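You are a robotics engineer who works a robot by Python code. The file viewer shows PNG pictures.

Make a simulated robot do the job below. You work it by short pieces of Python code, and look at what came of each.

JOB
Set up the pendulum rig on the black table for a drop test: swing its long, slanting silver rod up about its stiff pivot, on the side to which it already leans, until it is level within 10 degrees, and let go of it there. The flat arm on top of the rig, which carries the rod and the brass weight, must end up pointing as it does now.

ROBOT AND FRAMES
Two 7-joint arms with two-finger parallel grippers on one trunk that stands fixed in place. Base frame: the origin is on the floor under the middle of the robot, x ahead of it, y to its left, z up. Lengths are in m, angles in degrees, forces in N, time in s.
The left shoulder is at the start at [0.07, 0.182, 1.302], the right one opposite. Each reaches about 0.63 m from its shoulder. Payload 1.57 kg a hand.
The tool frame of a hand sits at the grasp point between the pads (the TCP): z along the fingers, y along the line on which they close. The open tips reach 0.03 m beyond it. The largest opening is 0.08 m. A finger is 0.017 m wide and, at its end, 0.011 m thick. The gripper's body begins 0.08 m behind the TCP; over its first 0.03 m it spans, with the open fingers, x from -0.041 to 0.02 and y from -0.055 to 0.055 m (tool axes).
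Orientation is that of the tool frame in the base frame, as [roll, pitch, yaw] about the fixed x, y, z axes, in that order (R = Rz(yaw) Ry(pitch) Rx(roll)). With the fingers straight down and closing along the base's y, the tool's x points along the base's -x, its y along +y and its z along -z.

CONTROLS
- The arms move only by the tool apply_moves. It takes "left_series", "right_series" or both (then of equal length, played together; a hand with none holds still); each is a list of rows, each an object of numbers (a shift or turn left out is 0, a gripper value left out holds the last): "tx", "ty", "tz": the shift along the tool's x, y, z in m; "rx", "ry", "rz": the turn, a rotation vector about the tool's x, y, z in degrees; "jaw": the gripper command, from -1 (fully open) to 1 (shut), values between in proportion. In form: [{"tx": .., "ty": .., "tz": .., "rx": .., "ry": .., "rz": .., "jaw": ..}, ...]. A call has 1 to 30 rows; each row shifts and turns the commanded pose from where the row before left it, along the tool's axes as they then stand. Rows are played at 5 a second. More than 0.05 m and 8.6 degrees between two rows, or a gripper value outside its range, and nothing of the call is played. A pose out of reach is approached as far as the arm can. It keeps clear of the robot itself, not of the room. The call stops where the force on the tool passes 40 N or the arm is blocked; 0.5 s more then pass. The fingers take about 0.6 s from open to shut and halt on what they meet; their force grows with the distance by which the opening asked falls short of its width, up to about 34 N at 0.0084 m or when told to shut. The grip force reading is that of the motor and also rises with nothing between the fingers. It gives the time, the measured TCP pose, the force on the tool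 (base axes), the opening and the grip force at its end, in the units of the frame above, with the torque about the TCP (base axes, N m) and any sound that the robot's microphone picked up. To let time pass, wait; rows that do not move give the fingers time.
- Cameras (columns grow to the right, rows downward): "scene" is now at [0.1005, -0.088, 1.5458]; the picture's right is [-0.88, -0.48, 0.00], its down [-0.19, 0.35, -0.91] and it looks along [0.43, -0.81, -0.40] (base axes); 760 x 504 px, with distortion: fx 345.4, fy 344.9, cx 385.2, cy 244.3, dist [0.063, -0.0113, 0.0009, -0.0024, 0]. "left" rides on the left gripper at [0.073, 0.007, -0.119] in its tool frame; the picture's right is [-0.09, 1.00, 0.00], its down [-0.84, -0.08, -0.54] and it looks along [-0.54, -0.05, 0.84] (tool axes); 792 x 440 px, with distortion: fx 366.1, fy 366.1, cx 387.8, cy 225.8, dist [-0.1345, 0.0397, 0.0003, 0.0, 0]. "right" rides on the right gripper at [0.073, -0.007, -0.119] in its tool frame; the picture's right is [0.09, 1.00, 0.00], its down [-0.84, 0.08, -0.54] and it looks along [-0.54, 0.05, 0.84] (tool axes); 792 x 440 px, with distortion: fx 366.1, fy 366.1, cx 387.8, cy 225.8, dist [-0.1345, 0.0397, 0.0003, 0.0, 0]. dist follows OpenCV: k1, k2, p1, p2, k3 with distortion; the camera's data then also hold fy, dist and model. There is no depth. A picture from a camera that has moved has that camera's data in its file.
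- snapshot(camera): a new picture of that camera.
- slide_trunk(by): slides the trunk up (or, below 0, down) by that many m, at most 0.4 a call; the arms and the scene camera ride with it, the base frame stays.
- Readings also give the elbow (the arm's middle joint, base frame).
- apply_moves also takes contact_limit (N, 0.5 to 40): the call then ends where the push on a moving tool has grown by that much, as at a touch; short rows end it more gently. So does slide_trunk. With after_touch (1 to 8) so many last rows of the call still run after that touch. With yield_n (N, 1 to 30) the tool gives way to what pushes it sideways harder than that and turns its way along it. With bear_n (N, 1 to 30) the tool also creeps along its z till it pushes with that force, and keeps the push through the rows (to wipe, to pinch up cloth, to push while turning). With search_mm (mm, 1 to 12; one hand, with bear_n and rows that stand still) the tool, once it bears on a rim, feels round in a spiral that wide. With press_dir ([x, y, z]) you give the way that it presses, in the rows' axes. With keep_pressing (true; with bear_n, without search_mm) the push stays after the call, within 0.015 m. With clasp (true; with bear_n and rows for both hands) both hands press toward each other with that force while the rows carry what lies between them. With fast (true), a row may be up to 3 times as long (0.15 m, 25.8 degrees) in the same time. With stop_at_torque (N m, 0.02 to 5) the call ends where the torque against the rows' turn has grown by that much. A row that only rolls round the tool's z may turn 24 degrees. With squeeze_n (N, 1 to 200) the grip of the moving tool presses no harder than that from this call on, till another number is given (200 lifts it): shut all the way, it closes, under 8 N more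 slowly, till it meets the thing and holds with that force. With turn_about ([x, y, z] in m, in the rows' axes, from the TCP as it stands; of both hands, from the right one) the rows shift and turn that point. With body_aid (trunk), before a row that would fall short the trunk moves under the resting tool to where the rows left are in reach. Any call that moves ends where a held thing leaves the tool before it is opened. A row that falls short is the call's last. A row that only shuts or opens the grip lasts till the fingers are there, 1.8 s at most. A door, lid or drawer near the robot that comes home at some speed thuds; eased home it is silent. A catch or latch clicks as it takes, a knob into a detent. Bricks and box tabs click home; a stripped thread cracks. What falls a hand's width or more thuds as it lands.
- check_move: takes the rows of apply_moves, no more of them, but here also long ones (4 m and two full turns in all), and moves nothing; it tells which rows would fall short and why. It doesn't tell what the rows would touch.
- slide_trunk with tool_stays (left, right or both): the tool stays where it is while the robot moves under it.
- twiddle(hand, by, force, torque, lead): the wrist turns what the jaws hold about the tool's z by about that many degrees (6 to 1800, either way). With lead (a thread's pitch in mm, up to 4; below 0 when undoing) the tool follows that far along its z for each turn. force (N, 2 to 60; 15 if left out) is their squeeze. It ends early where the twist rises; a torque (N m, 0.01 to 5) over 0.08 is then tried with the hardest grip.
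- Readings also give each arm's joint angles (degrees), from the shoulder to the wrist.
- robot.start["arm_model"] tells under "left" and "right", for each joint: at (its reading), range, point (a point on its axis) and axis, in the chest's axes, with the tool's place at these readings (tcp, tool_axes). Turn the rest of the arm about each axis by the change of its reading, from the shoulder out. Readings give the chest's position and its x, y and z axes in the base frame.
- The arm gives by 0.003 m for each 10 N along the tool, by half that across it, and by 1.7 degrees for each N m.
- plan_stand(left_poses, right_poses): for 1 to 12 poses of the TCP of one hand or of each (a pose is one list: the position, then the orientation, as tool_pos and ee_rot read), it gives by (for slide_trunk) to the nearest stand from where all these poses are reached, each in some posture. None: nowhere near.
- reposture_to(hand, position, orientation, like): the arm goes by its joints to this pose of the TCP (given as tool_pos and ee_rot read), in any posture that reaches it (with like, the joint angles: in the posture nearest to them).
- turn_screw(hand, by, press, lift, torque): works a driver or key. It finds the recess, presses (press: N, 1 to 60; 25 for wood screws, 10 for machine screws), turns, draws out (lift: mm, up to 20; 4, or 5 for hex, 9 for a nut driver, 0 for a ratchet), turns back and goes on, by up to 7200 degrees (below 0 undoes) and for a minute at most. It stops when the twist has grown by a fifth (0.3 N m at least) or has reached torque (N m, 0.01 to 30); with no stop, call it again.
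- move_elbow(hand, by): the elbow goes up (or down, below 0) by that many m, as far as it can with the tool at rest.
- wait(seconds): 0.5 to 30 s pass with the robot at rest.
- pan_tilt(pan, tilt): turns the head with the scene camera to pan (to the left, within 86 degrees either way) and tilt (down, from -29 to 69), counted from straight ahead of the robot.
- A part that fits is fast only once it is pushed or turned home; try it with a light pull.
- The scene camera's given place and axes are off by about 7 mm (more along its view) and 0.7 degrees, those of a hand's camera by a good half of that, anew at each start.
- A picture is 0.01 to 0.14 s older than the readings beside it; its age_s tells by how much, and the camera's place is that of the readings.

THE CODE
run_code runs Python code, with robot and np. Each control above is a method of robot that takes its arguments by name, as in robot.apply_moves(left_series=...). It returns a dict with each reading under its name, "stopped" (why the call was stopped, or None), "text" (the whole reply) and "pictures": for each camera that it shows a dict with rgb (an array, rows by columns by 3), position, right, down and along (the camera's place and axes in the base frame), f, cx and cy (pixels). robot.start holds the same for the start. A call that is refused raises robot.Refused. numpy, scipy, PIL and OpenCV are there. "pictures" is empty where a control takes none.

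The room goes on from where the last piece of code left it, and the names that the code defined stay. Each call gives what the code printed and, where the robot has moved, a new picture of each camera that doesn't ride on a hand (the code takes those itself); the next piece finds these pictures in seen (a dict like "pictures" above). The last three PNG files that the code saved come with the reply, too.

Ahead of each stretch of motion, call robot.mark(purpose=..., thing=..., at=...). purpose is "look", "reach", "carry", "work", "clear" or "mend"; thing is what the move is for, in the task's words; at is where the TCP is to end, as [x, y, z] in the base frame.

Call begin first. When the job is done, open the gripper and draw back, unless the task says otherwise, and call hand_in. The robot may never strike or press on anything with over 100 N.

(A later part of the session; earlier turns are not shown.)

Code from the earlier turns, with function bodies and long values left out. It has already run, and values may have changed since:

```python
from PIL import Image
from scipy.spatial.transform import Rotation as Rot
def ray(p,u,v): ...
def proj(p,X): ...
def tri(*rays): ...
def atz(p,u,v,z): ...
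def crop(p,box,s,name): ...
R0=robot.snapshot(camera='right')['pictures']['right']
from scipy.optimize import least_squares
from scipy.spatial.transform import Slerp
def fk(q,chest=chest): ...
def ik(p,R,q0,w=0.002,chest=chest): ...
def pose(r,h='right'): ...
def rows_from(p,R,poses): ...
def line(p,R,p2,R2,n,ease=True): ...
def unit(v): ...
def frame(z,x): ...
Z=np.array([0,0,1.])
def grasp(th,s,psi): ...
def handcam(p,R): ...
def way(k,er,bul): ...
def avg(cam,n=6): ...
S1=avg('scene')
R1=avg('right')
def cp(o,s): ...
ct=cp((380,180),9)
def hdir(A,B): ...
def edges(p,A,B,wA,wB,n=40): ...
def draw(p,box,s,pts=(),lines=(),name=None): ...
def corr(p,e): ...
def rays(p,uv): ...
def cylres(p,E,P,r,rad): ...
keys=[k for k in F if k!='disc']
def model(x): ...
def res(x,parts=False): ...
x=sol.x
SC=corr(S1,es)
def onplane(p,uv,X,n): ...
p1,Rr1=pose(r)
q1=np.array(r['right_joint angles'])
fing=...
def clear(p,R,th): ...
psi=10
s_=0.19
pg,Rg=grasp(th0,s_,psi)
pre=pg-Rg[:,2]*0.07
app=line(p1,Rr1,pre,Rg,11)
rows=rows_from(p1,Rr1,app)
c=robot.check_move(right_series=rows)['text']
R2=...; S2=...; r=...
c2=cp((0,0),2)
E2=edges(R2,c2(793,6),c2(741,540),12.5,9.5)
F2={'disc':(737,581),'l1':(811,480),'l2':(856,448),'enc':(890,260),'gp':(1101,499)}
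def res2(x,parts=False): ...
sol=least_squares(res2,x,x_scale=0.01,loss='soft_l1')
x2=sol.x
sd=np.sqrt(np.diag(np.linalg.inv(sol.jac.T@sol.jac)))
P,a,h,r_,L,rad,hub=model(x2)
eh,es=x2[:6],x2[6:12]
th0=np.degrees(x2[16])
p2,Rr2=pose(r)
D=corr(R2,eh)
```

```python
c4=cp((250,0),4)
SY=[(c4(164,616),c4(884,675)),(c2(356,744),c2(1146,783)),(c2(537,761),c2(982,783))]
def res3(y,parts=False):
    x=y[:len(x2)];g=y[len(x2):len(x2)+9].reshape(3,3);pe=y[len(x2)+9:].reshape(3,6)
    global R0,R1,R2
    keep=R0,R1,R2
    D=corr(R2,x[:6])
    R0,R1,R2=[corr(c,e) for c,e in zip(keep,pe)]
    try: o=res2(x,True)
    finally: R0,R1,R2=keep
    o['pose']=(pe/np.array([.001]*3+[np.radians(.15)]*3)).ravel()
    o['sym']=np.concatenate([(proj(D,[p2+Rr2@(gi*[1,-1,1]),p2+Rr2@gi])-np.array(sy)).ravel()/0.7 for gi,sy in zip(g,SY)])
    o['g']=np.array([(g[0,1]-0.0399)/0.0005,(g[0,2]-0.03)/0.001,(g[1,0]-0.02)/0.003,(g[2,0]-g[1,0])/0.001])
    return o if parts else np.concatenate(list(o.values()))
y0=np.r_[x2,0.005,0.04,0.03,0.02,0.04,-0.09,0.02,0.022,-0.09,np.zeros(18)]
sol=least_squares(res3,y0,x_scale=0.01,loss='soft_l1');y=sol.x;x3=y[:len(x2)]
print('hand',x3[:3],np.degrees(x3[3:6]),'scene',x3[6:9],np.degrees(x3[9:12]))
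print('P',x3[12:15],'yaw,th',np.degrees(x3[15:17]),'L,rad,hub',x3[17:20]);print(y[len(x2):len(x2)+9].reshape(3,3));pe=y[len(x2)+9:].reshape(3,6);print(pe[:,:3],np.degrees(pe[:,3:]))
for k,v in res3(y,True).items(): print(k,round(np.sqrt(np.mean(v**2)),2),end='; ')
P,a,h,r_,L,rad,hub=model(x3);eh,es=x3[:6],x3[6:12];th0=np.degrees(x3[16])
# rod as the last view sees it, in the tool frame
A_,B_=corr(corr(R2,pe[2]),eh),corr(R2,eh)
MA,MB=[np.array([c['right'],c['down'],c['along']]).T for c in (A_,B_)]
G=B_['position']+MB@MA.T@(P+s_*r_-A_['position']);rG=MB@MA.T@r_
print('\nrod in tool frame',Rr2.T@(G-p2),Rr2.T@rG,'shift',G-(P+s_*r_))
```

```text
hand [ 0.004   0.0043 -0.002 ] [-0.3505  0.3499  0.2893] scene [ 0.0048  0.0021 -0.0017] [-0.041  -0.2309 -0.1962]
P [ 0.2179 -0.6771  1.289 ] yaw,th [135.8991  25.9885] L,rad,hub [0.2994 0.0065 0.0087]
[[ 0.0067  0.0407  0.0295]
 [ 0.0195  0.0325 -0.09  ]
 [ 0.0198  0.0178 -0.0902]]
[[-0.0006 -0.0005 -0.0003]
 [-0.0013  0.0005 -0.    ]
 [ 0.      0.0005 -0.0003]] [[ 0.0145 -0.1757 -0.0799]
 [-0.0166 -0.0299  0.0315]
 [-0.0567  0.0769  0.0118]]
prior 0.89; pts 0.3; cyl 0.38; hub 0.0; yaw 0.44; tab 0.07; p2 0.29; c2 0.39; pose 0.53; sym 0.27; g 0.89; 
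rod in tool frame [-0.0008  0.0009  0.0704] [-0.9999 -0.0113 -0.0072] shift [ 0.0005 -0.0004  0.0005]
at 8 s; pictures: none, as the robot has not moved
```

```python
P=P+(G-(P+s_*r_))*0.5+np.array([0.0003,0.0004,0])
pg,Rg=grasp(th0,s_,psi);print(pg,G)
rows=rows_from(p2,Rr2,line(p2,Rr2,pg,Rg,6))
for k,j in zip(rows,(-0.9,-0.7,-0.5,-0.3,-0.1,0.1)): k['jaw']=j
rows+=[dict(jaw=0.4),dict(jaw=1)]
robot.mark(purpose='reach',thing='silver rod',at=[float(v) for v in pg])
r=robot.apply_moves(right_series=rows,squeeze_n=18);print(r['text'])
R3=avg('right',3);S3=avg('scene')
Image.fromarray(R3['rgb']).save('r.png')
def side(ps,box,s,name):
    ims=[draw(p,box,s) for p in ps];W=Image.new('RGB',(sum(i.width for i in ims),ims[0].height))
    for i,im in enumerate(ims): W.paste(im,(i*im.width,0))
    W.save(name)
side([S2,S3],(385,180,505,290),7,'a.png')
```

```text
[ 0.2764 -0.6172  1.1184] [ 0.2763 -0.6178  1.1187]
t: 11.0
left_tool_pos: [0.3371, 0.181, 1.3652]
left_ee_rot: [180.0, -0.1, 180.0]
left_wrist_force: [0.8, 0.4, 0.4]
left_mean force: [0.05, -0.15, 0.12]
left_ft_torque: [-0.01, 0.01, 0.03]
left_gripper_width: 0.08
left_gripper_force: 0.0
left_joint angles: [151.2, 27.0, -120.9, 64.1, -43.1, 115.1, -147.3]
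left_elbow: [0.1783, 0.2647, 1.4742]
right_tool_pos: [0.2784, -0.6171, 1.1205]
right_ee_rot: [-99.5, -64.1, -134.1]
right_wrist_force: [0.4, -0.4, 3.1]
right_mean force: [-0.25, 0.14, 0.75]
right_ft_torque: [0.09, 0.0, 0.03]
right_gripper_width: 0.0125
right_gripper_force: 18.5
right_joint angles: [70.5, 26.2, 125.8, 91.8, 22.7, -75.0, 90.8]
right_elbow: [0.2416, -0.296, 1.2279]
right joints allow a turn about the tool's z of: [150.0, -360.0]
trunk travel left (down, up): [-0.94, 0.0]
chest position: [0.0027, -0.0013, 1.3016]
chest axes: [[1.0, 0.0, -0.002], [0.0, 1.0, 0.0012], [0.002, -0.0012, 1.0]]
head pan, tilt: [-61.6, 23.8]
at 11 s; pictures: scene, r.png, a.png
```

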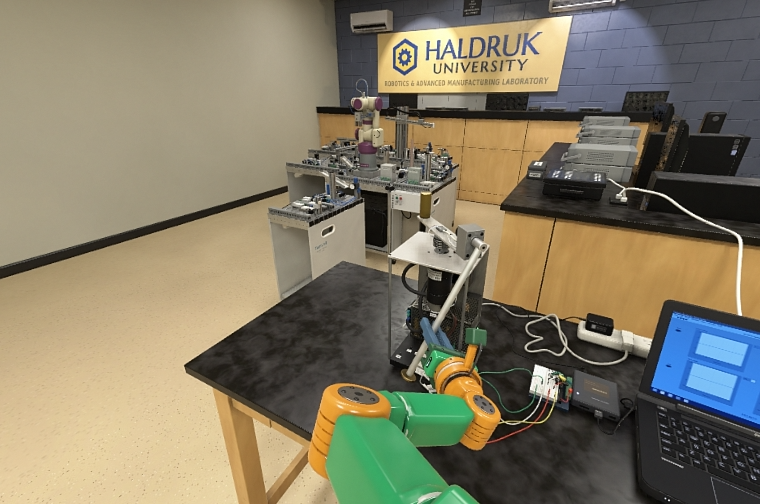

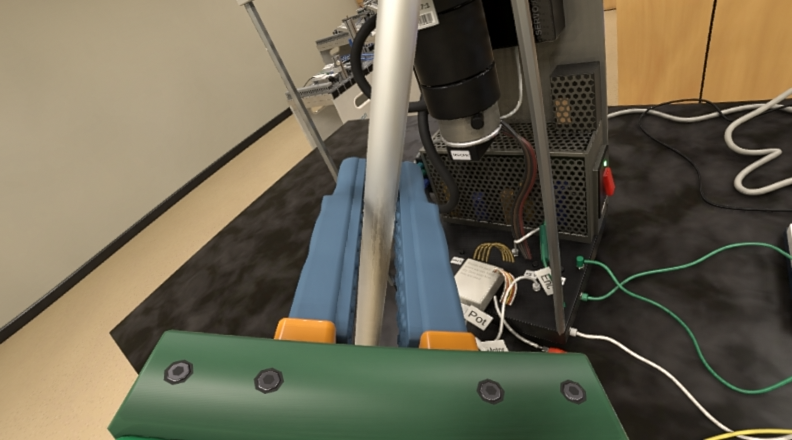

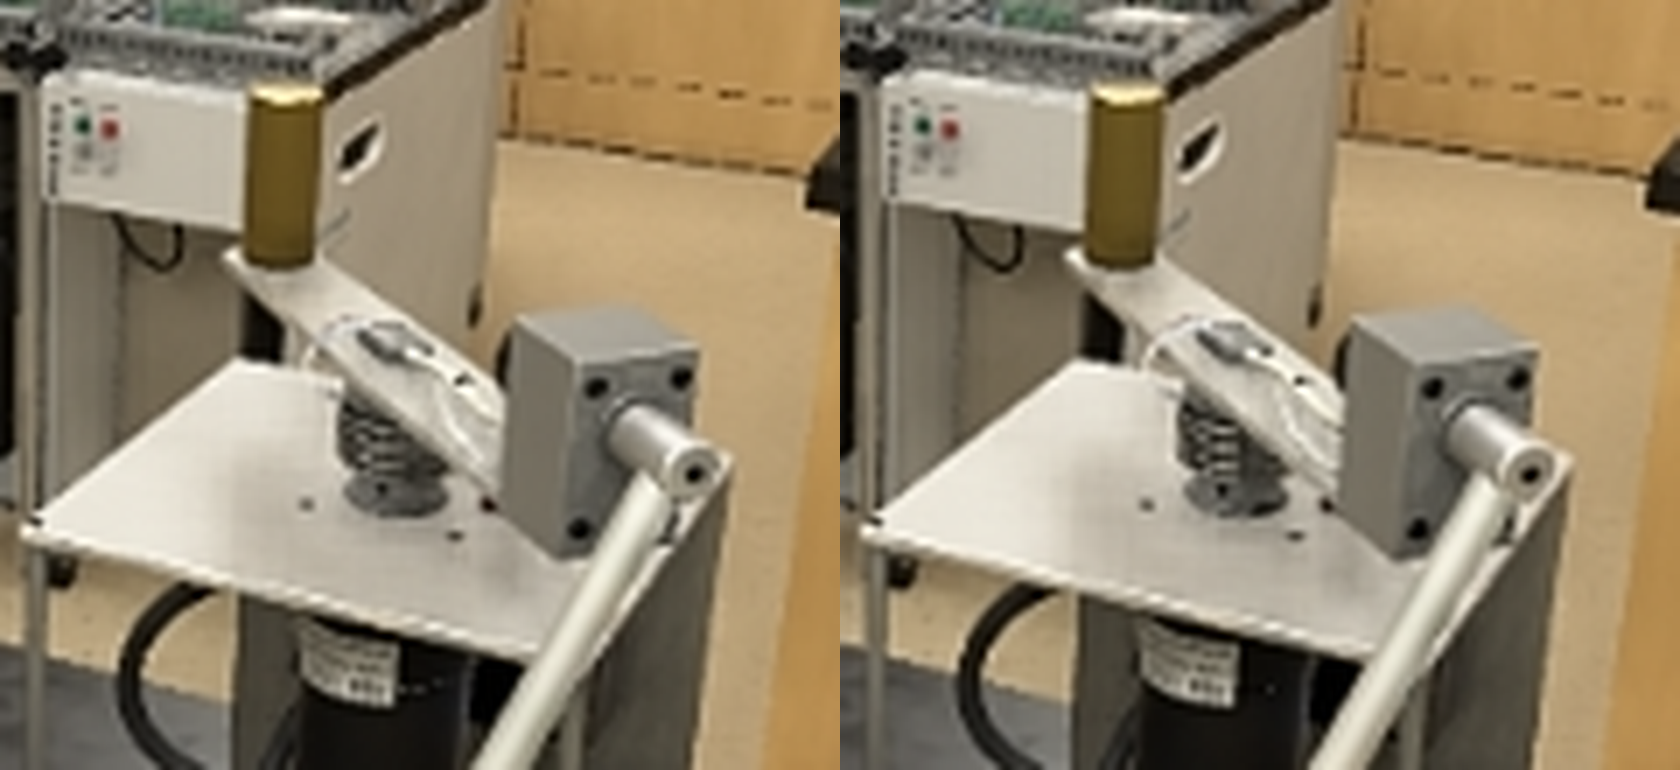

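```python
p3,Rr3=pose(r)
ax=np.cross(-Z,h)
def arc(d):
    Q=Rot.from_rotvec(ax*np.radians(d)).as_matrix();return P+Q@(p3-P),Q@Rr3
tot=90-th0
full=rows_from(p3,Rr3,[arc(d) for d in np.linspace(0,tot,17)[1:]])
print(tot,arc(tot)[0],robot.check_move(right_series=full)['text'])
rows=rows_from(p3,Rr3,[arc(d) for d in (1.5,4,7,10,13,16,19,21)])
robot.mark(purpose='work',thing='silver rod',at=[float(v) for v in arc(tot)[0]])
r=robot.apply_moves(right_series=rows,contact_limit=20);print(r['text']);print(arc(21)[0])
R4=avg('right',3);S4=avg('scene')
Image.fromarray(R4['rgb']).save('r.png');side([S2,S4],(385,180,505,290),7,'a.png')
```

```text
64.0114945243039 [ 0.3508 -0.5424  1.2914] every row is in reach
t: 14.3
left_tool_pos: [0.337, 0.1779, 1.3647]
left_ee_rot: [179.8, -0.1, 179.9]
left_wrist_force: [0.0, -0.7, 0.0]
left_ft_torque: [0.02, 0.0, 0.02]
left_gripper_width: 0.08
left_gripper_force: 0.0
left_joint angles: [151.3, 27.4, -120.9, 64.6, -43.2, 115.1, -147.3]
left_elbow: [0.1798, 0.2642, 1.4764]
right_tool_pos: [0.313, -0.5814, 1.1568]
right_ee_rot: [-99.6, -44.8, -134.1]
right_wrist_force: [0.0, 0.2, -1.1]
right_ft_torque: [0.04, 0.01, -0.02]
right_gripper_width: 0.0
right_gripper_force: 0.0
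right_joint angles: [88.4, 18.0, 121.9, 107.7, 12.0, -76.6, 106.2]
right_elbow: [0.2704, -0.2684, 1.2841]
right joints allow a turn about the tool's z of: [140.0, -360.0]
trunk travel left (down, up): [-0.941, -0.001]
chest position: [0.0036, -0.0044, 1.3027]
chest axes: [[1.0, 0.0, -0.0026], [0.0, 1.0, 0.0032], [0.0026, -0.0032, 1.0]]
head pan, tilt: [-61.6, 23.8]
stopped in row 8 (right hand): the held thing left the tool; the commanded pose is now the measured one
[ 0.3166 -0.5777  1.1621]
at 14 s; pictures: scene, r.png, a.png
```

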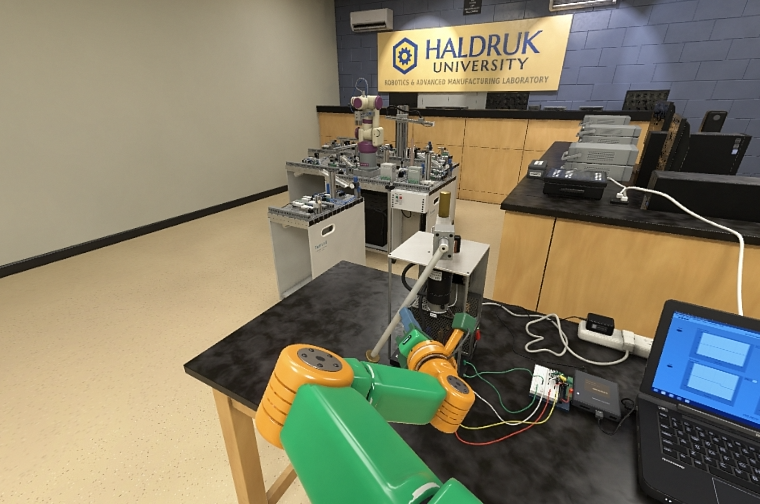

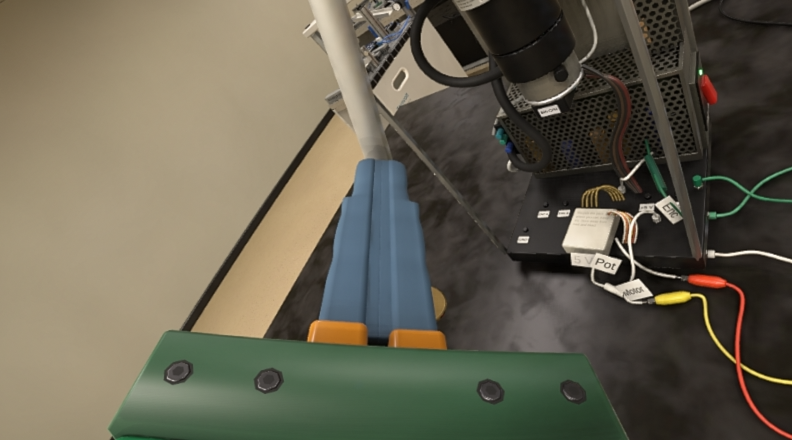

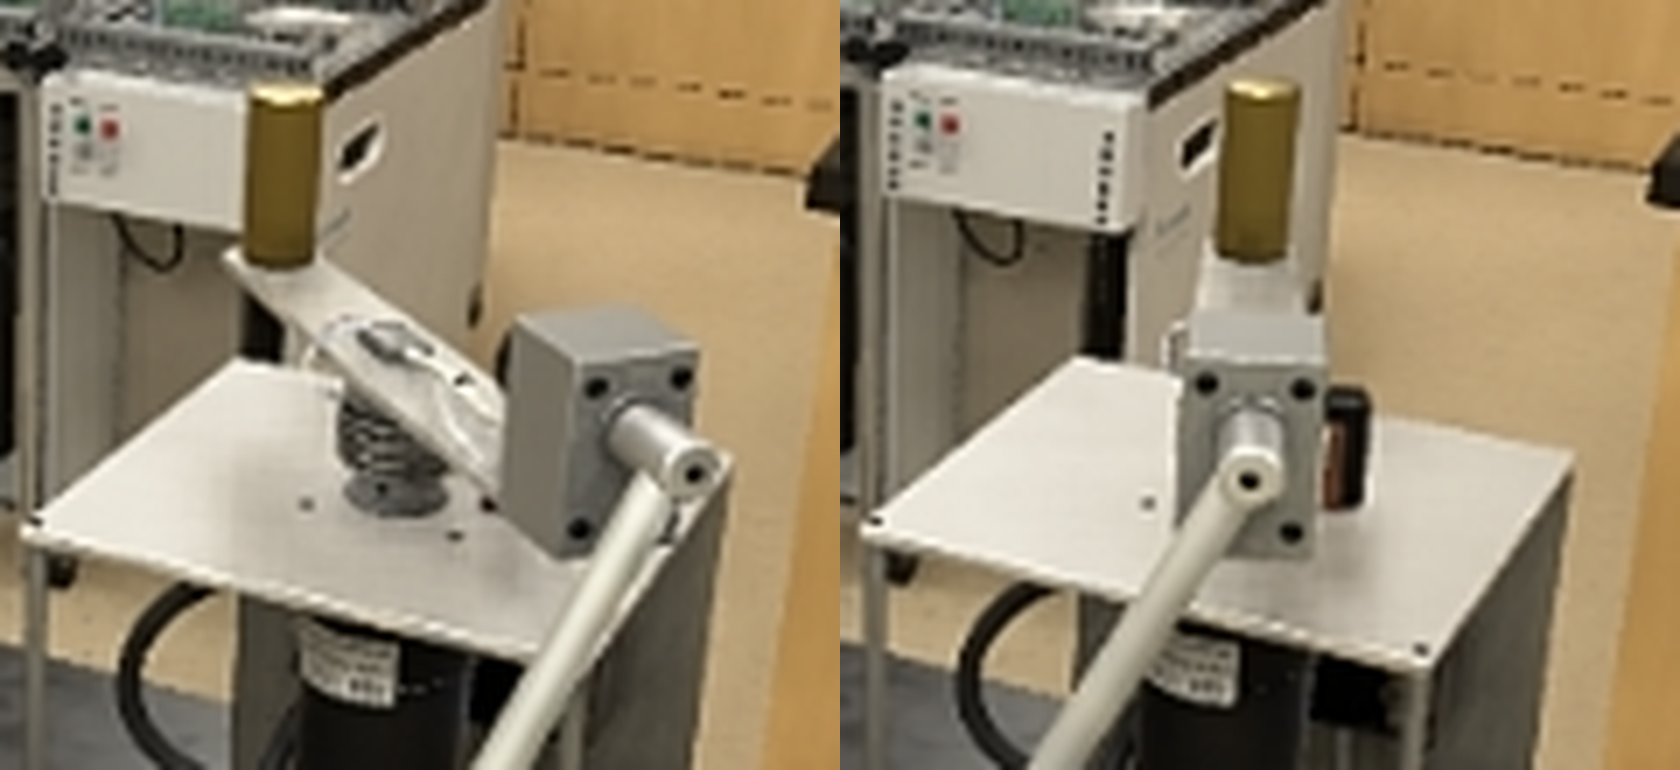

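```python
print(r.keys())
S4=avg('scene');R4=avg('right')
Cax=P-a*0.151;yaw0=np.degrees(x3[15]);dA=0.151
def state(yaw,th):
    a=np.array([np.cos(np.radians(yaw)),np.sin(np.radians(yaw)),0]);h=np.cross(a,Z);t=np.radians(th)
    return Cax+a*dA,a,h,h*np.sin(t)-Z*np.cos(t),h*np.cos(t)+Z*np.sin(t)
draw(S4,(350,180,500,380),6,name='a.png');draw(R4,(280,0,480,340),3,name='r.png')
ca=cp((385,180),7)
hubuv=ca(1249-840,480);brass=ca(1261-840,88)
SC4=corr(S4,es)
def f(v):
    Pp,aa,hh,rr,nn=state(*v)
    return np.r_[proj(SC4,Pp+hub*aa)[0]-hubuv,proj(SC4,Cax-aa*0.105+Z*0.029)[0]-brass,proj(SC4,Pp+L*rr)[0]-(372.5,355.5)]
s=least_squares(f,[110,28]);print(s.x,s.fun)
```

```text
dict_keys(['stopped', 'text', 't', 'left_tool_pos', 'left_ee_rot', 'left_wrist_force', 'left_ft_torque', 'left_gripper_width', 'left_gripper_force', 'left_joint angles', 'left_elbow', 'right_tool_pos', 'right_ee_rot', 'right_wrist_force', 'right_ft_torque', 'right_gripper_width', 'right_gripper_force', 'right_joint angles', 'right_elbow', "right joints allow a turn about the tool's z of", 'trunk travel left (down, up)', 'chest position', 'chest axes', 'head pan, tilt', 'stopped in row 8 (right hand)', 'pictures'])
[109.5986  26.1865] [ 0.0757 -0.216   0.0236  0.1548  0.0994 -0.1962]
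at 14 s; pictures: a.png, r.png
```

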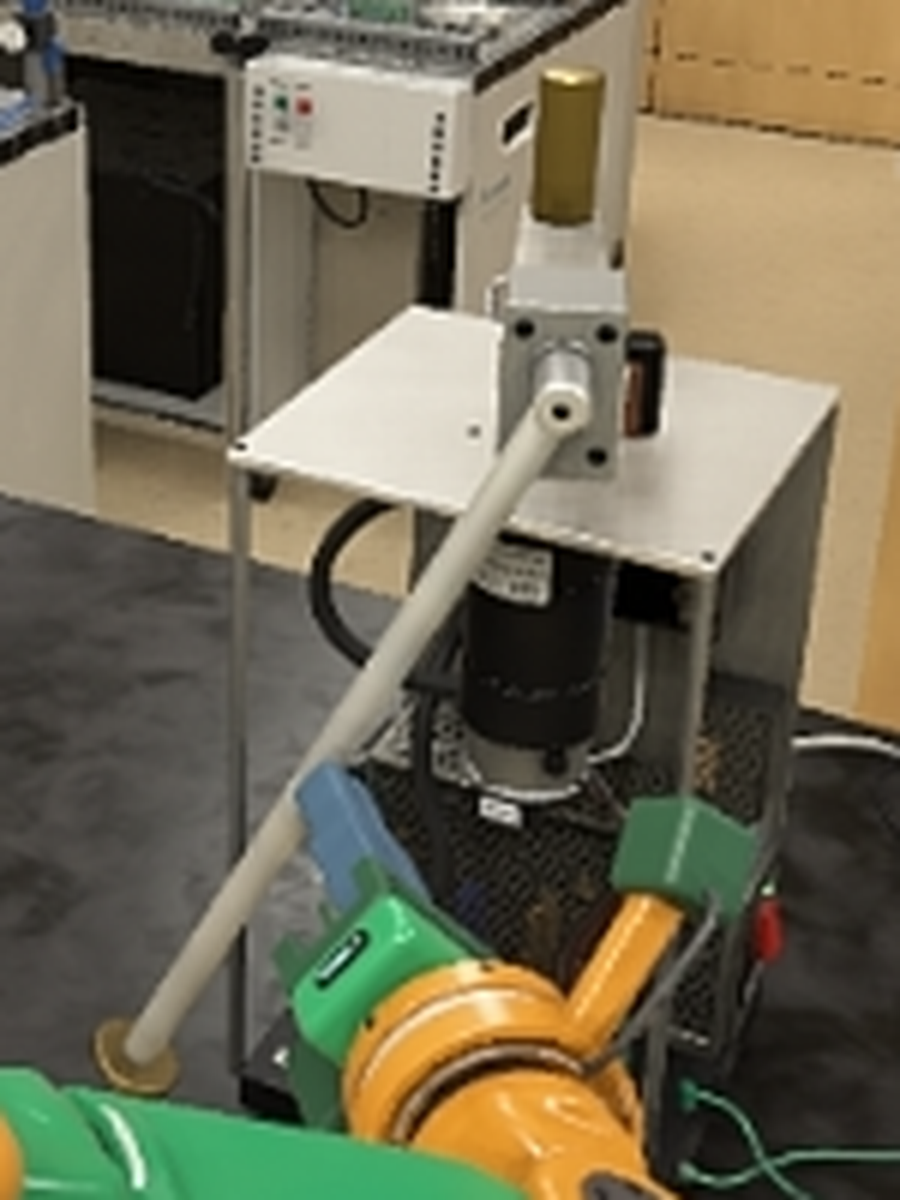

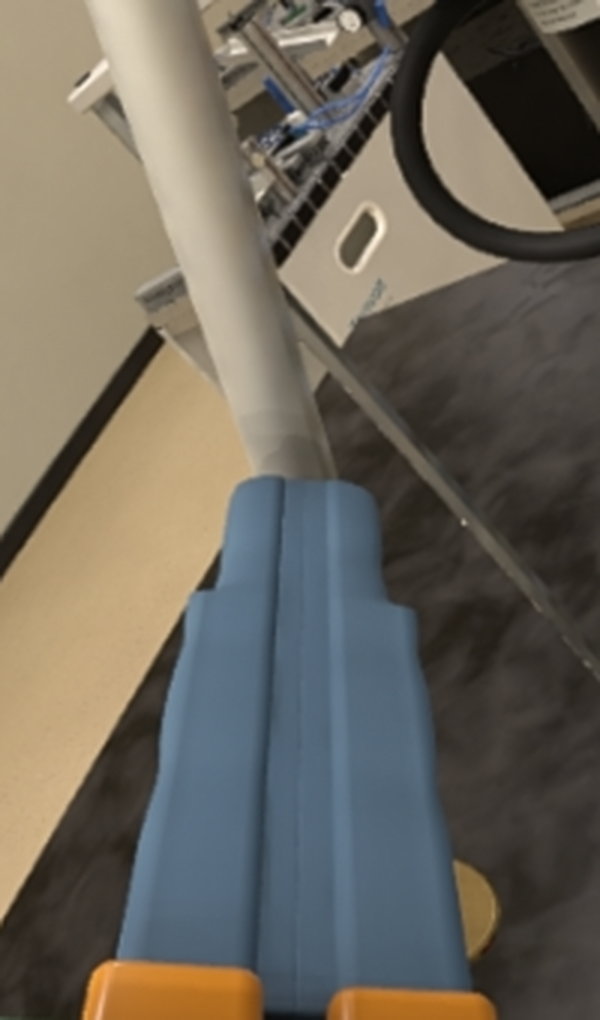

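```python
yaw1,th1=s.x
p4,Rr4=pose(r);q4=np.array(r['right_joint angles'])
def gp(yaw,th,s,psi,gam,deep=0.008):
    Pp,aa,hh,rr,nn=state(yaw,th);ps=np.radians(psi)
    R=frame(-aa*np.cos(ps)-nn*np.sin(ps),-rr)@Rot.from_euler('y',-gam,degrees=True).as_matrix()
    return Pp+s*rr+deep*R[:,2],R
Pp,aa,hh,rr,nn=state(yaw1,th1)
W=Pp+np.outer(np.linspace(0,L,100),rr);T=(W-p4)@Rr4;print('rod near tips',T[np.abs(T[:,0]).argmin()])
for nm,uv in (('post L',ca(876-840,521)),('post R',ca(1421-840,648))): print(nm,atz(SC4,*uv,1.211))
for psi,gam in ((-45,0),(-45,20),(-35,15)):
  for dz in (0,-0.1):
    print('psi,gam,dz',psi,gam,dz)
    ch=np.array(r['chest position'])+[0,0,dz];q=q4.copy()
    g0=gp(yaw1,th1,0.268,psi,gam)
    path=line(p4+[0,0,dz],Rr4,*g0,3,False)+[gp(yaw1+(yaw0-yaw1)*k,th1+(90-th1)*k,0.268,psi,gam) for k in (.25,.5,.75,1)]
    for i,(pp,RR) in enumerate(path):
        q,e=ik(pp,RR,q,chest=ch);J=fk(q,ch)[2]
        if i>1: print(pp,RR[:,2].round(2),q.round(0),round(e,3),J[3].round(2),J[5].round(2))
    if dz==0: print(robot.check_move(right_series=rows_from(p4,Rr4,path))['text'])
```

```text
rod near tips [0.0004 0.0013 0.0453]
post L [ 0.4204 -0.7077  1.211 ]
post R [ 0.2443 -0.7093  1.211 ]
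psi,gam,dz -45 0 0
[ 0.3944 -0.6037  1.0512] [ 0.83 -0.45  0.31] [ 33.  40. 144.  12.  45. -64.  53.] 0.386 [ 0.14 -0.34  1.16] [ 0.21 -0.47  1.03]
[ 0.4279 -0.5704  1.0943] [ 0.78 -0.4   0.47] [ 39.  37. 144.  12.  48. -71.  61.] 0.343 [ 0.16 -0.33  1.16] [ 0.25 -0.46  1.03]
[ 0.4421 -0.5351  1.1524] [ 0.7  -0.39  0.6 ] [ 45.  33. 142.  12.  53. -78.  70.] 0.156 [ 0.18 -0.32  1.17] [ 0.29 -0.44  1.04]
[ 0.4353 -0.5053  1.221 ] [ 0.6  -0.42  0.68] [ 47.  34. 138.   2.  64. -81.  76.] 0.143 [ 0.19 -0.32  1.17] [ 0.32 -0.43  1.06]
[ 0.409  -0.4884  1.2949] [ 0.51 -0.49  0.71] [ 55.  34. 123.   2.  81. -85.  88.] 0.544 [ 0.2  -0.32  1.2 ] [ 0.35 -0.43  1.1 ]
right hand would fall short: row 3, 4, 5, 6 (row 3: the arm is stretched; short by 0.035 m and 10.0 degrees; another posture of the arm reaches the last pose; with body_aid the robot looks for a place from which the rows are in reach)
psi,gam,dz -45 0 -0.1
[ 0.3944 -0.6037  1.0512] [ 0.83 -0.45  0.31] [ 52.  41. 134.  33.  37. -74.  67.] 0.0 [ 0.18 -0.34  1.09] [ 0.22 -0.51  0.99]
[ 0.4279 -0.5704  1.0943] [ 0.78 -0.4   0.47] [ 61.  35. 135.  37.  38. -80.  74.] 0.0 [ 0.21 -0.33  1.11] [ 0.26 -0.49  0.99]
[ 0.4421 -0.5351  1.1524] [ 0.7  -0.39  0.6 ] [ 78.  26. 134.  57.  38. -90.  88.] 0.0 [ 0.25 -0.3   1.15] [ 0.3  -0.45  1.03]
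[ 0.4353 -0.5053  1.221 ] [ 0.6  -0.42  0.68] [ 96.  17. 134.  78.  37. -96. 103.] 0.0 [ 0.28 -0.26  1.21] [ 0.31 -0.42  1.08]
[ 0.409  -0.4884  1.2949] [ 0.51 -0.49  0.71] [116.   9. 133.  98.  33. -97. 117.] 0.0 [ 0.27 -0.24  1.28] [ 0.3  -0.39  1.15]
psi,gam,dz -45 20 0
[ 0.3951 -0.6031  1.0486] [ 0.93 -0.38 -0.01] [ 35.  46. 135.  12.  30. -58.  69.] 0.138 [ 0.14 -0.35  1.18] [ 0.2  -0.51  1.06]
[ 0.4292 -0.5694  1.092 ] [ 0.94 -0.28  0.19] [ 40.  44. 138.  12.  31. -66.  75.] 0.134 [ 0.15 -0.35  1.18] [ 0.23 -0.5   1.06]
[ 0.4438 -0.5337  1.1506] [ 0.9  -0.21  0.38] [ 45.  42. 139.  12.  34. -76.  83.] 0.01 [ 0.17 -0.34  1.18] [ 0.25 -0.49  1.07]
[ 0.4371 -0.5035  1.2199] [ 0.82 -0.19  0.54] [ 45.  44. 130.   2.  49. -80.  92.] 0.202 [ 0.16 -0.35  1.19] [ 0.28 -0.48  1.09]
[ 0.4107 -0.4862  1.2945] [ 0.72 -0.22  0.66] [ 51.  46. 110.   2.  72. -86. 106.] 0.493 [ 0.17 -0.36  1.21] [ 0.29 -0.49  1.12]
right hand would fall short: row 3, 4, 5 (row 3: the arm is stretched; short by 0.017 m and 5.0 degrees; another posture of the arm reaches the last pose; with body_aid the robot looks for a place from which the rows are in reach)
psi,gam,dz -45 20 -0.1
[ 0.3951 -0.6031  1.0486] [ 0.93 -0.38 -0.01] [ 65.  38. 118.  56.  14. -79.  88.] 0.0 [ 0.21 -0.34  1.12] [ 0.2  -0.52  1.05]
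[ 0.4292 -0.5694  1.092 ] [ 0.94 -0.28  0.19] [ 71.  35. 121.  56.  17. -85.  92.] 0.0 [ 0.23 -0.33  1.14] [ 0.23 -0.51  1.05]
[ 0.4438 -0.5337  1.1506] [ 0.9  -0.21  0.38] [ 81.  29. 122.  65.  19. -94. 102.] 0.0 [ 0.25 -0.31  1.16] [ 0.25 -0.49  1.07]
[ 0.4371 -0.5035  1.2199] [ 0.82 -0.19  0.54] [  95.   23.  122.   79.   19. -102.  114.] 0.0 [ 0.27 -0.29  1.21] [ 0.27 -0.46  1.11]
[ 0.4107 -0.4862  1.2945] [ 0.72 -0.22  0.66] [ 112.   18.  120.   93.   16. -107.  128.] 0.0 [ 0.26 -0.27  1.27] [ 0.26 -0.44  1.15]
psi,gam,dz -35 15 0
[ 0.3944 -0.6044  1.0488] [ 0.84 -0.54  0.01] [ 36.  42. 138.  12.  40. -52.  61.] 0.015 [ 0.15 -0.34  1.17] [ 0.22 -0.49  1.05]
[ 0.4287 -0.5708  1.0919] [ 0.87 -0.45  0.18] [ 36.  43. 141.   2.  44. -56.  66.] 0.011 [ 0.15 -0.35  1.17] [ 0.25 -0.48  1.05]
[ 0.4434 -0.5351  1.1502] [ 0.86 -0.39  0.33] [ 41.  41. 131.   2.  54. -65.  77.] 0.173 [ 0.16 -0.34  1.18] [ 0.27 -0.47  1.06]
[ 0.437  -0.5048  1.2192] [ 0.81 -0.36  0.46] [ 45.  41. 113.   2.  73. -74.  90.] 0.431 [ 0.17 -0.35  1.19] [ 0.29 -0.47  1.08]
[ 0.411  -0.4874  1.2936] [ 0.75 -0.36  0.55] [ 51.  44.  94.   2.  91. -80. 107.] 0.748 [ 0.18 -0.35  1.21] [ 0.3  -0.48  1.12]
every row is in reach
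psi,gam,dz -35 15 -0.1
[ 0.3944 -0.6044  1.0488] [ 0.84 -0.54  0.01] [ 70.  28. 119.  69.  19. -73.  86.] 0.0 [ 0.24 -0.31  1.13] [ 0.22 -0.49  1.05]
[ 0.4287 -0.5708  1.0919] [ 0.87 -0.45  0.18] [ 77.  25. 121.  71.  21. -80.  93.] 0.0 [ 0.25 -0.3   1.15] [ 0.25 -0.48  1.05]
[ 0.4434 -0.5351  1.1502] [ 0.86 -0.39  0.33] [ 88.  20. 122.  80.  21. -88. 104.] 0.0 [ 0.27 -0.28  1.18] [ 0.26 -0.45  1.08]
[ 0.437  -0.5048  1.2192] [ 0.81 -0.36  0.46] [101.  14. 121.  93.  19. -95. 117.] 0.0 [ 0.28 -0.26  1.23] [ 0.27 -0.43  1.12]
[ 0.411  -0.4874  1.2936] [ 0.75 -0.36  0.55] [117.  10. 118. 105.  13. -99. 132.] 0.0 [ 0.26 -0.24  1.29] [ 0.25 -0.41  1.18]
at 14 s; pictures: scene
```

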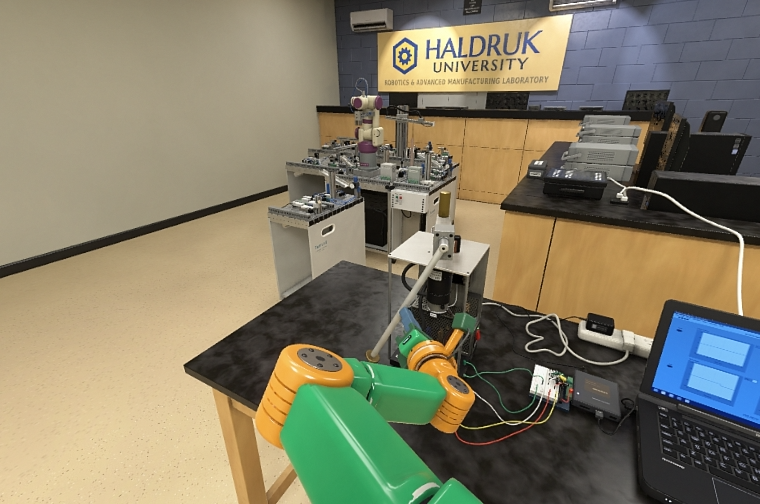

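```python
def fpts(w):
    return np.array([[sx*0.011,sy*(w/2+yy),zz] for sx in(-1,0,1) for sy in(-1,1) for yy in(0,0.006,0.013) for zz in np.arange(-0.08,0.031,0.01)]+[[xx,yy,-0.08] for xx in(-.041,.02) for yy in(-.055,0,.055)]+[[0.073+dx,dy,-0.1] for dx in(-.02,.02) for dy in(-.025,.025)])
def clr(p,R,w,yaw,th):
    Pp,aa,hh,rr,nn=state(yaw,th);X=fpts(w)@R.T+p;W=X-Pp;t=np.clip(W@rr,0,L)
    d1=np.linalg.norm(W-np.outer(t,rr),axis=1).min()-rad
    ax_=W@rr-L-0.002;ra=np.linalg.norm(W-np.outer(W@rr,rr),axis=1)
    d2=np.hypot(np.maximum(np.abs(ax_)-0.003,0),np.maximum(ra-0.018,0)).min()
    d3=min(np.linalg.norm(X[:,:2]-c,axis=1).min() for c in([0.4204,-0.7077],[0.2443,-0.7093]))-0.005
    return np.array([d1,d2,d3])
cl=[clr(p4+[0,0,-d],Rr4,0,yaw1,th1) for d in np.linspace(0,0.1,6)];print(np.array(cl))
if np.min(cl)>0.004 and cl[1][0]>=cl[0][0]:
    robot.mark(purpose='mend',thing='silver rod',at=[float(v) for v in p4+[0,0,-0.1]])
    r=robot.slide_trunk(by=-0.1);print(r['text'])
    R5=avg('right',3);S5=avg('scene')
    draw(R5,(0,0,792,440),1,lines=[proj(corr(R5,eh),[Pp+t*rr for t in np.linspace(0.15,L,20)])],name='r.png')
```

```text
[[0.0056 0.1339 0.1149]
 [0.0069 0.1162 0.1149]
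 [0.0106 0.0992 0.1149]
 [0.0172 0.0834 0.1149]
 [0.0239 0.0694 0.1149]
 [0.0309 0.0559 0.1149]]
t: 16.1
left_tool_pos: [0.3362, 0.1815, 1.2646]
left_ee_rot: [179.9, -0.1, -180.0]
left_wrist_force: [-0.2, 0.2, 0.3]
left_ft_torque: [-0.02, 0.0, -0.01]
left_gripper_width: 0.08
left_gripper_force: 0.1
left_joint angles: [151.4, 27.2, -121.3, 64.3, -43.0, 115.0, -147.5]
left_elbow: [0.1751, 0.267, 1.3773]
right_tool_pos: [0.3138, -0.5792, 1.0595]
right_ee_rot: [-99.5, -44.8, -134.1]
right_wrist_force: [0.2, 0.2, -0.2]
right_ft_torque: [-0.02, -0.04, -0.03]
right_gripper_width: 0.0
right_gripper_force: 0.0
right_joint angles: [88.7, 18.0, 121.8, 107.5, 11.8, -76.4, 106.2]
right_elbow: [0.2723, -0.2652, 1.1889]
trunk travel left (down, up): [-0.841, 0.099]
chest position: [0.0027, -0.0015, 1.2033]
chest axes: [[1.0, 0.0, -0.0021], [0.0, 1.0, 0.0011], [0.0021, -0.0011, 1.0]]
head pan, tilt: [-61.6, 23.8]
at 16 s; pictures: scene, r.png
```

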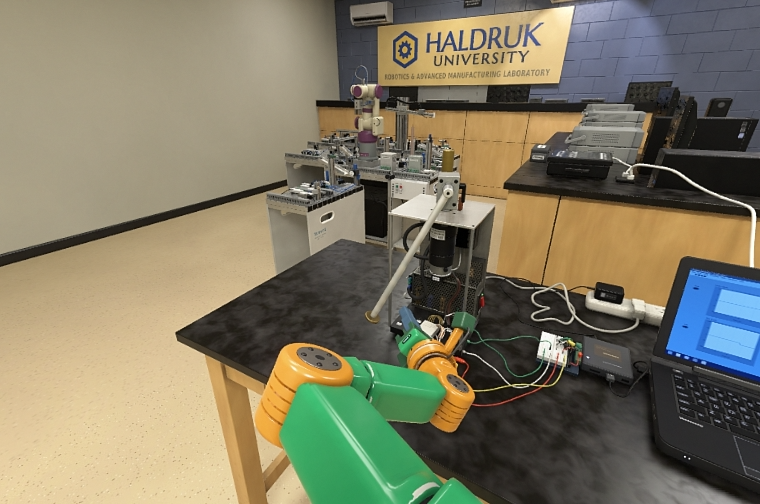

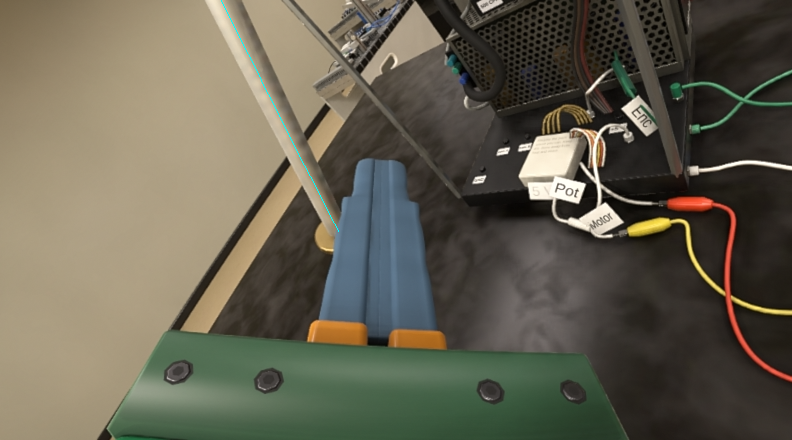

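```python
p5,Rr5=pose(r);q5=np.array(r['right_joint angles'])
sg,psi2,gam2=0.272,-45,15
pg,Rg=gp(yaw1,th1,sg,psi2,gam2)
ctrl=pg-Rg[:,2]*0.075
sl=Slerp([0,1],Rot.from_matrix([Rr5,Rg]));N=13;path=[];jaws=[]
for i in range(1,N+1):
    k=i/N;kr=min(1,k/0.75);kr=0.5*kr+0.5*(3*kr**2-2*kr**3);kp=3*k**2-2*k**3;kp=0.3*k+0.7*kp
    path.append(((1-kp)**3*p5+(3*kp*(1-kp)**2+3*kp**2*(1-kp))*ctrl+kp**3*pg,sl(kr).as_matrix()))
    jaws.append(float(np.interp(k,[0,0.3,0.85,1],[1,-0.5,-0.5,-0.1])))
rows=rows_from(p5,Rr5,path)
for k,j in zip(rows,jaws): k['jaw']=j
cl=np.array([clr(pp,RR,0.04*(1-j),yaw1,th1) for (pp,RR),j in zip(path,jaws)]);print(cl.T,pg,max(np.linalg.norm([k['rx'],k['ry'],k['rz']]) for k in rows))
sw_=[gp(yaw1+(yaw0-yaw1)*k,th1+(90-th1)*k,sg,psi2,gam2) for k in np.linspace(0,1,13)[1:]]
c=robot.check_move(right_series=rows_from(p5,Rr5,path+sw_))['text'];print(c)
if 'every row' in c and cl.min()>0.01:
    robot.mark(purpose='mend',thing='silver rod',at=[float(v) for v in pg])
    r=robot.apply_moves(right_series=rows);print(r['text'])
    R6=avg('right',3);S6=avg('scene')
    draw(R6,(0,0,792,440),2,lines=[proj(corr(R6,eh),[Pp+t*rr for t in np.linspace(0.15,L,20)])],name='r.png')
    p6,Rr6=pose(r);print('rod in tool',Rr6.T@(Pp+sg*rr-p6),Rr6.T@rr)
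```

```text
[[0.0246 0.02   0.0204 0.0216 0.0229 0.0235 0.0233 0.0225 0.0225 0.0235
  0.0235 0.0196 0.0155]
 [0.0544 0.0511 0.0479 0.0449 0.0407 0.0364 0.0318 0.0267 0.0219 0.0186
  0.0184 0.0159 0.0139]
 [0.1139 0.111  0.1082 0.106  0.109  0.111  0.1042 0.0944 0.0835 0.0724
  0.0623 0.0569 0.0554]] [ 0.3966 -0.6027  1.0457] 5.065031796859729
every row is in reach
t: 19.2
left_tool_pos: [0.3362, 0.1814, 1.2644]
left_ee_rot: [179.9, -0.1, -180.0]
left_wrist_force: [1.3, 0.0, -0.3]
left_ft_torque: [-0.01, 0.02, 0.04]
left_gripper_width: 0.08
left_gripper_force: 0.0
left_joint angles: [151.5, 27.3, -121.3, 64.4, -43.0, 115.0, -147.5]
left_elbow: [0.1751, 0.267, 1.3773]
right_tool_pos: [0.397, -0.6034, 1.0426]
right_ee_rot: [-77.9, -71.0, -124.8]
right_wrist_force: [0.5, 0.2, -0.1]
right_ft_torque: [0.02, -0.03, 0.0]
right_gripper_width: 0.0439
right_gripper_force: 0.2
right_joint angles: [59.9, 38.6, 121.5, 49.3, 21.6, -76.3, 83.3]
right_elbow: [0.2002, -0.3316, 1.1123]
right joints allow a turn about the tool's z of: [100.0, -270.0]
trunk travel left (down, up): [-0.841, 0.099]
chest position: [0.0029, -0.002, 1.2033]
chest axes: [[1.0, 0.0, -0.0022], [0.0, 1.0, 0.0015], [0.0022, -0.0015, 1.0]]
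head pan, tilt: [-61.6, 23.8]
rod in tool [ 0.0028 -0.0015 -0.0084] [-0.9653  0.0078  0.2611]
at 19 s; pictures: scene, r.png
```

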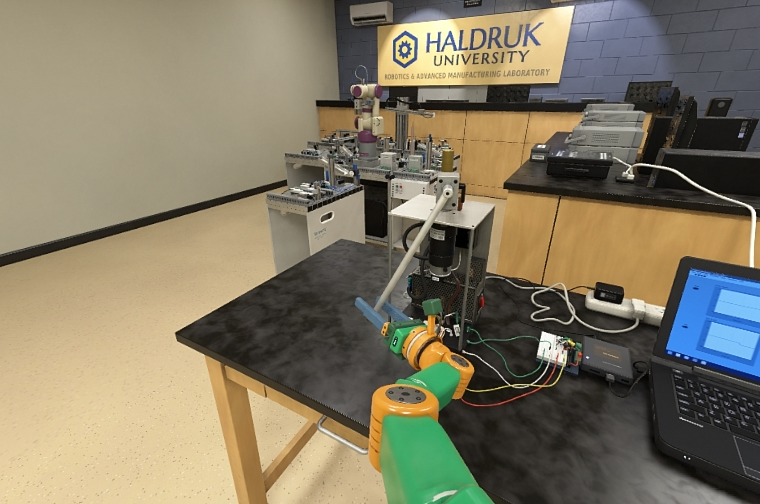

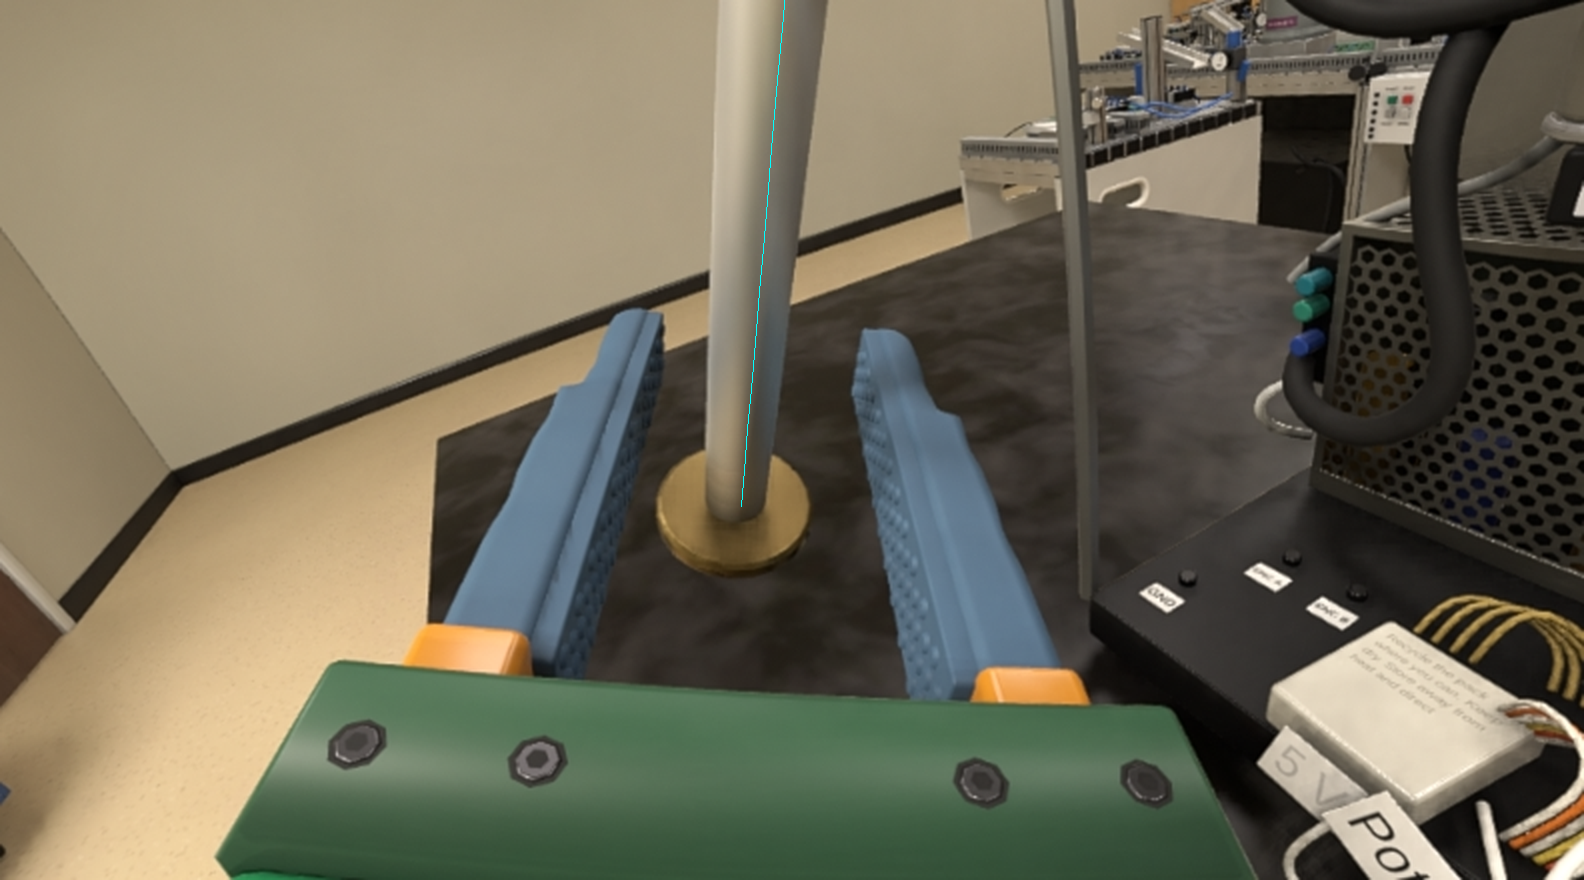

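```python
robot.mark(purpose='mend',thing='silver rod',at=[float(v) for v in p6+Rr6@[0,-0.0025,0]])
r=robot.apply_moves(right_series=[dict(ty=-0.0025,jaw=0.4),dict(jaw=1)],squeeze_n=200)
def show(r):
    print(r['stopped'],{k[6:]:v for k,v in r.items() if k.startswith('right_')},r['chest position'],[l for l in r['text'].split('\n') if 'sound' in l or 'stopped' in l or 'short' in l])
show(r)
p7,Rr7=pose(r)
def rodT(yaw,th):
    Pp,aa,hh,rr,nn=state(yaw,th);return Pp,np.c_[rr,nn,np.cross(rr,nn)]
o7,M7=rodT(yaw1,th1);pl,Rl=M7.T@(p7-o7),M7.T@Rr7
def held(yaw,th):
    o,M=rodT(yaw,th);return o+M@pl,M@Rl
def sched(th): return yaw1+(yaw0-yaw1)*(th-th1)/(90-th1),th
if r['right_gripper_width']>0.008:
    robot.mark(purpose='work',thing='silver rod',at=[float(v) for v in held(yaw0,90)[0]])
    path=[held(*sched(th1+d)) for d in (1,3,5,7)]
    r=robot.apply_moves(right_series=rows_from(p7,Rr7,path),contact_limit=32);show(r);print(path[-1][0])
    R7=avg('right',3);S7=avg('scene')
    P7,a7,h7,r7,n7=state(*sched(th1+7))
    Image.fromarray(R7['rgb']).save('r.png')
    draw(S7,(340,130,510,340),5,proj(corr(S7,es),[P7+hub*a7,Cax-a7*0.105+Z*0.029,P7+L*r7]),[proj(corr(S7,es),[P7,P7+L*r7])],name='a.png')
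```

```text
None {'tool_pos': [0.3978, -0.6009, 1.0451], 'ee_rot': [-78.3, -71.2, -124.7], 'wrist_force': [1.4, 2.0, 0.5], 'ft_torque': [0.03, 0.02, 0.02], 'gripper_width': 0.012, 'gripper_force': 33.8, 'joint angles': [60.9, 37.7, 120.9, 51.2, 21.4, -76.6, 83.6], 'elbow': [0.2048, -0.3309, 1.1165]} [0.0037, -0.001, 1.2036] []
None {'tool_pos': [0.4129, -0.5919, 1.0569], 'ee_rot': [-68.1, -65.9, -131.9], 'wrist_force': [-4.3, -8.8, -13.5], 'ft_torque': [-0.46, 0.08, -0.09], 'gripper_width': 0.012, 'gripper_force': 34.3, 'joint angles': [63.5, 35.5, 121.9, 52.5, 23.7, -79.8, 84.6], 'elbow': [0.2174, -0.3234, 1.1179]} [0.0037, -0.0105, 1.2024] []
[ 0.4152 -0.5865  1.0625]
at 21 s; pictures: scene, r.png, a.png
```

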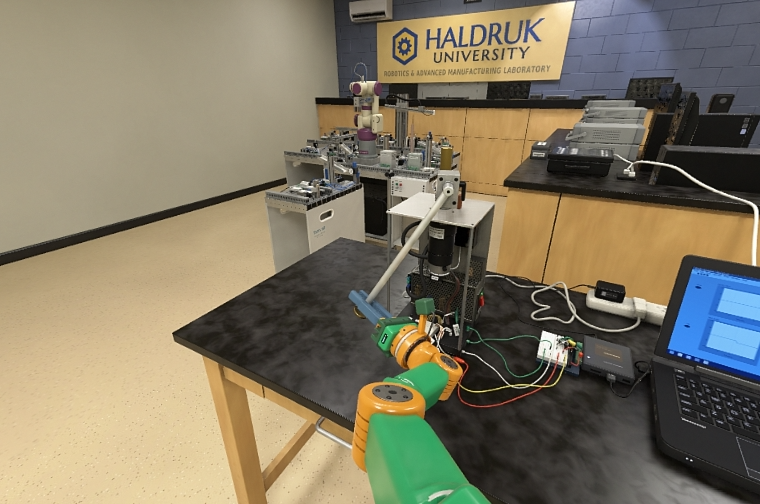

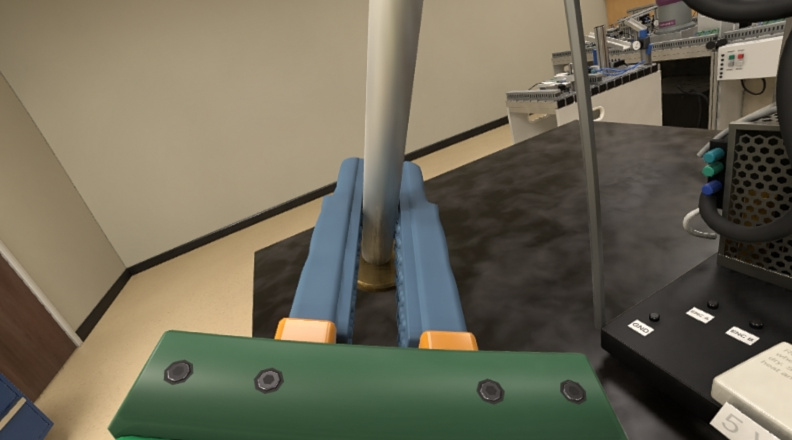

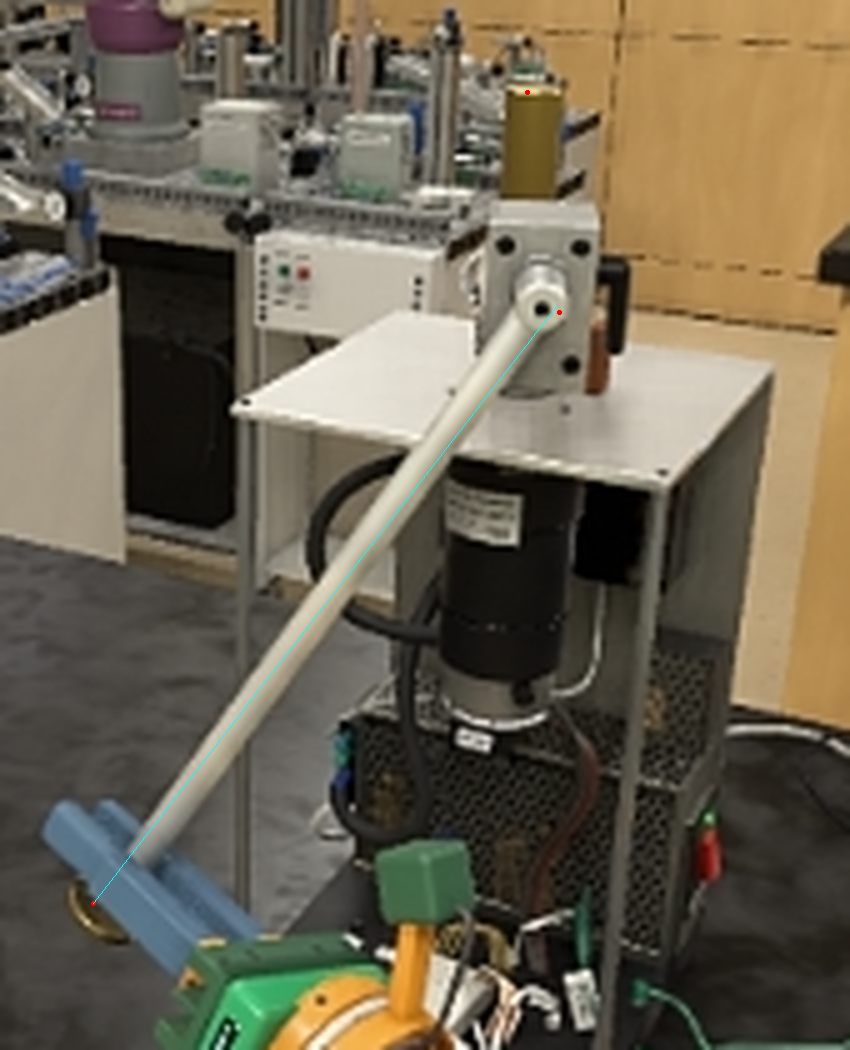

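```python
cur=held(*sched(th1+7))
ths=np.r_[th1+8,np.linspace(th1+10,64,14),65]
path=[held(*sched(t)) for t in ths]
robot.mark(purpose='work',thing='silver rod',at=[float(v) for v in held(yaw0,90)[0]])
r=robot.apply_moves(right_series=rows_from(*cur,path));show(r);print(path[-1][0],sched(65));cur=path[-1]
R8=avg('right',3);S8=avg('scene')
P7,a7,h7,r7,n7=state(*sched(65))
Image.fromarray(R8['rgb']).save('r.png')
draw(S8,(320,130,510,340),5,proj(corr(S8,es),[P7+hub*a7,Cax-a7*0.105+Z*0.029,P7+L*r7,[0.4204,-0.7077,1.211],[0.2443,-0.7093,1.211]]),[proj(corr(S8,es),[P7,P7+L*r7])],name='a.png')
```

```text
None {'tool_pos': [0.4442, -0.5206, 1.174], 'ee_rot': [-52.2, -35.4, -131.5], 'wrist_force': [-3.4, -5.5, -13.7], 'ft_torque': [-0.11, 0.11, -0.13], 'gripper_width': 0.0119, 'gripper_force': 33.9, 'joint angles': [85.3, 23.5, 123.9, 72.4, 25.7, -96.9, 104.7], 'elbow': [0.2599, -0.2887, 1.1769]} [0.0046, -0.0082, 1.2063] []
[ 0.4466 -0.5157  1.1789] (np.float64(125.59543805589828), 65)
at 25 s; pictures: scene, r.png, a.png
```

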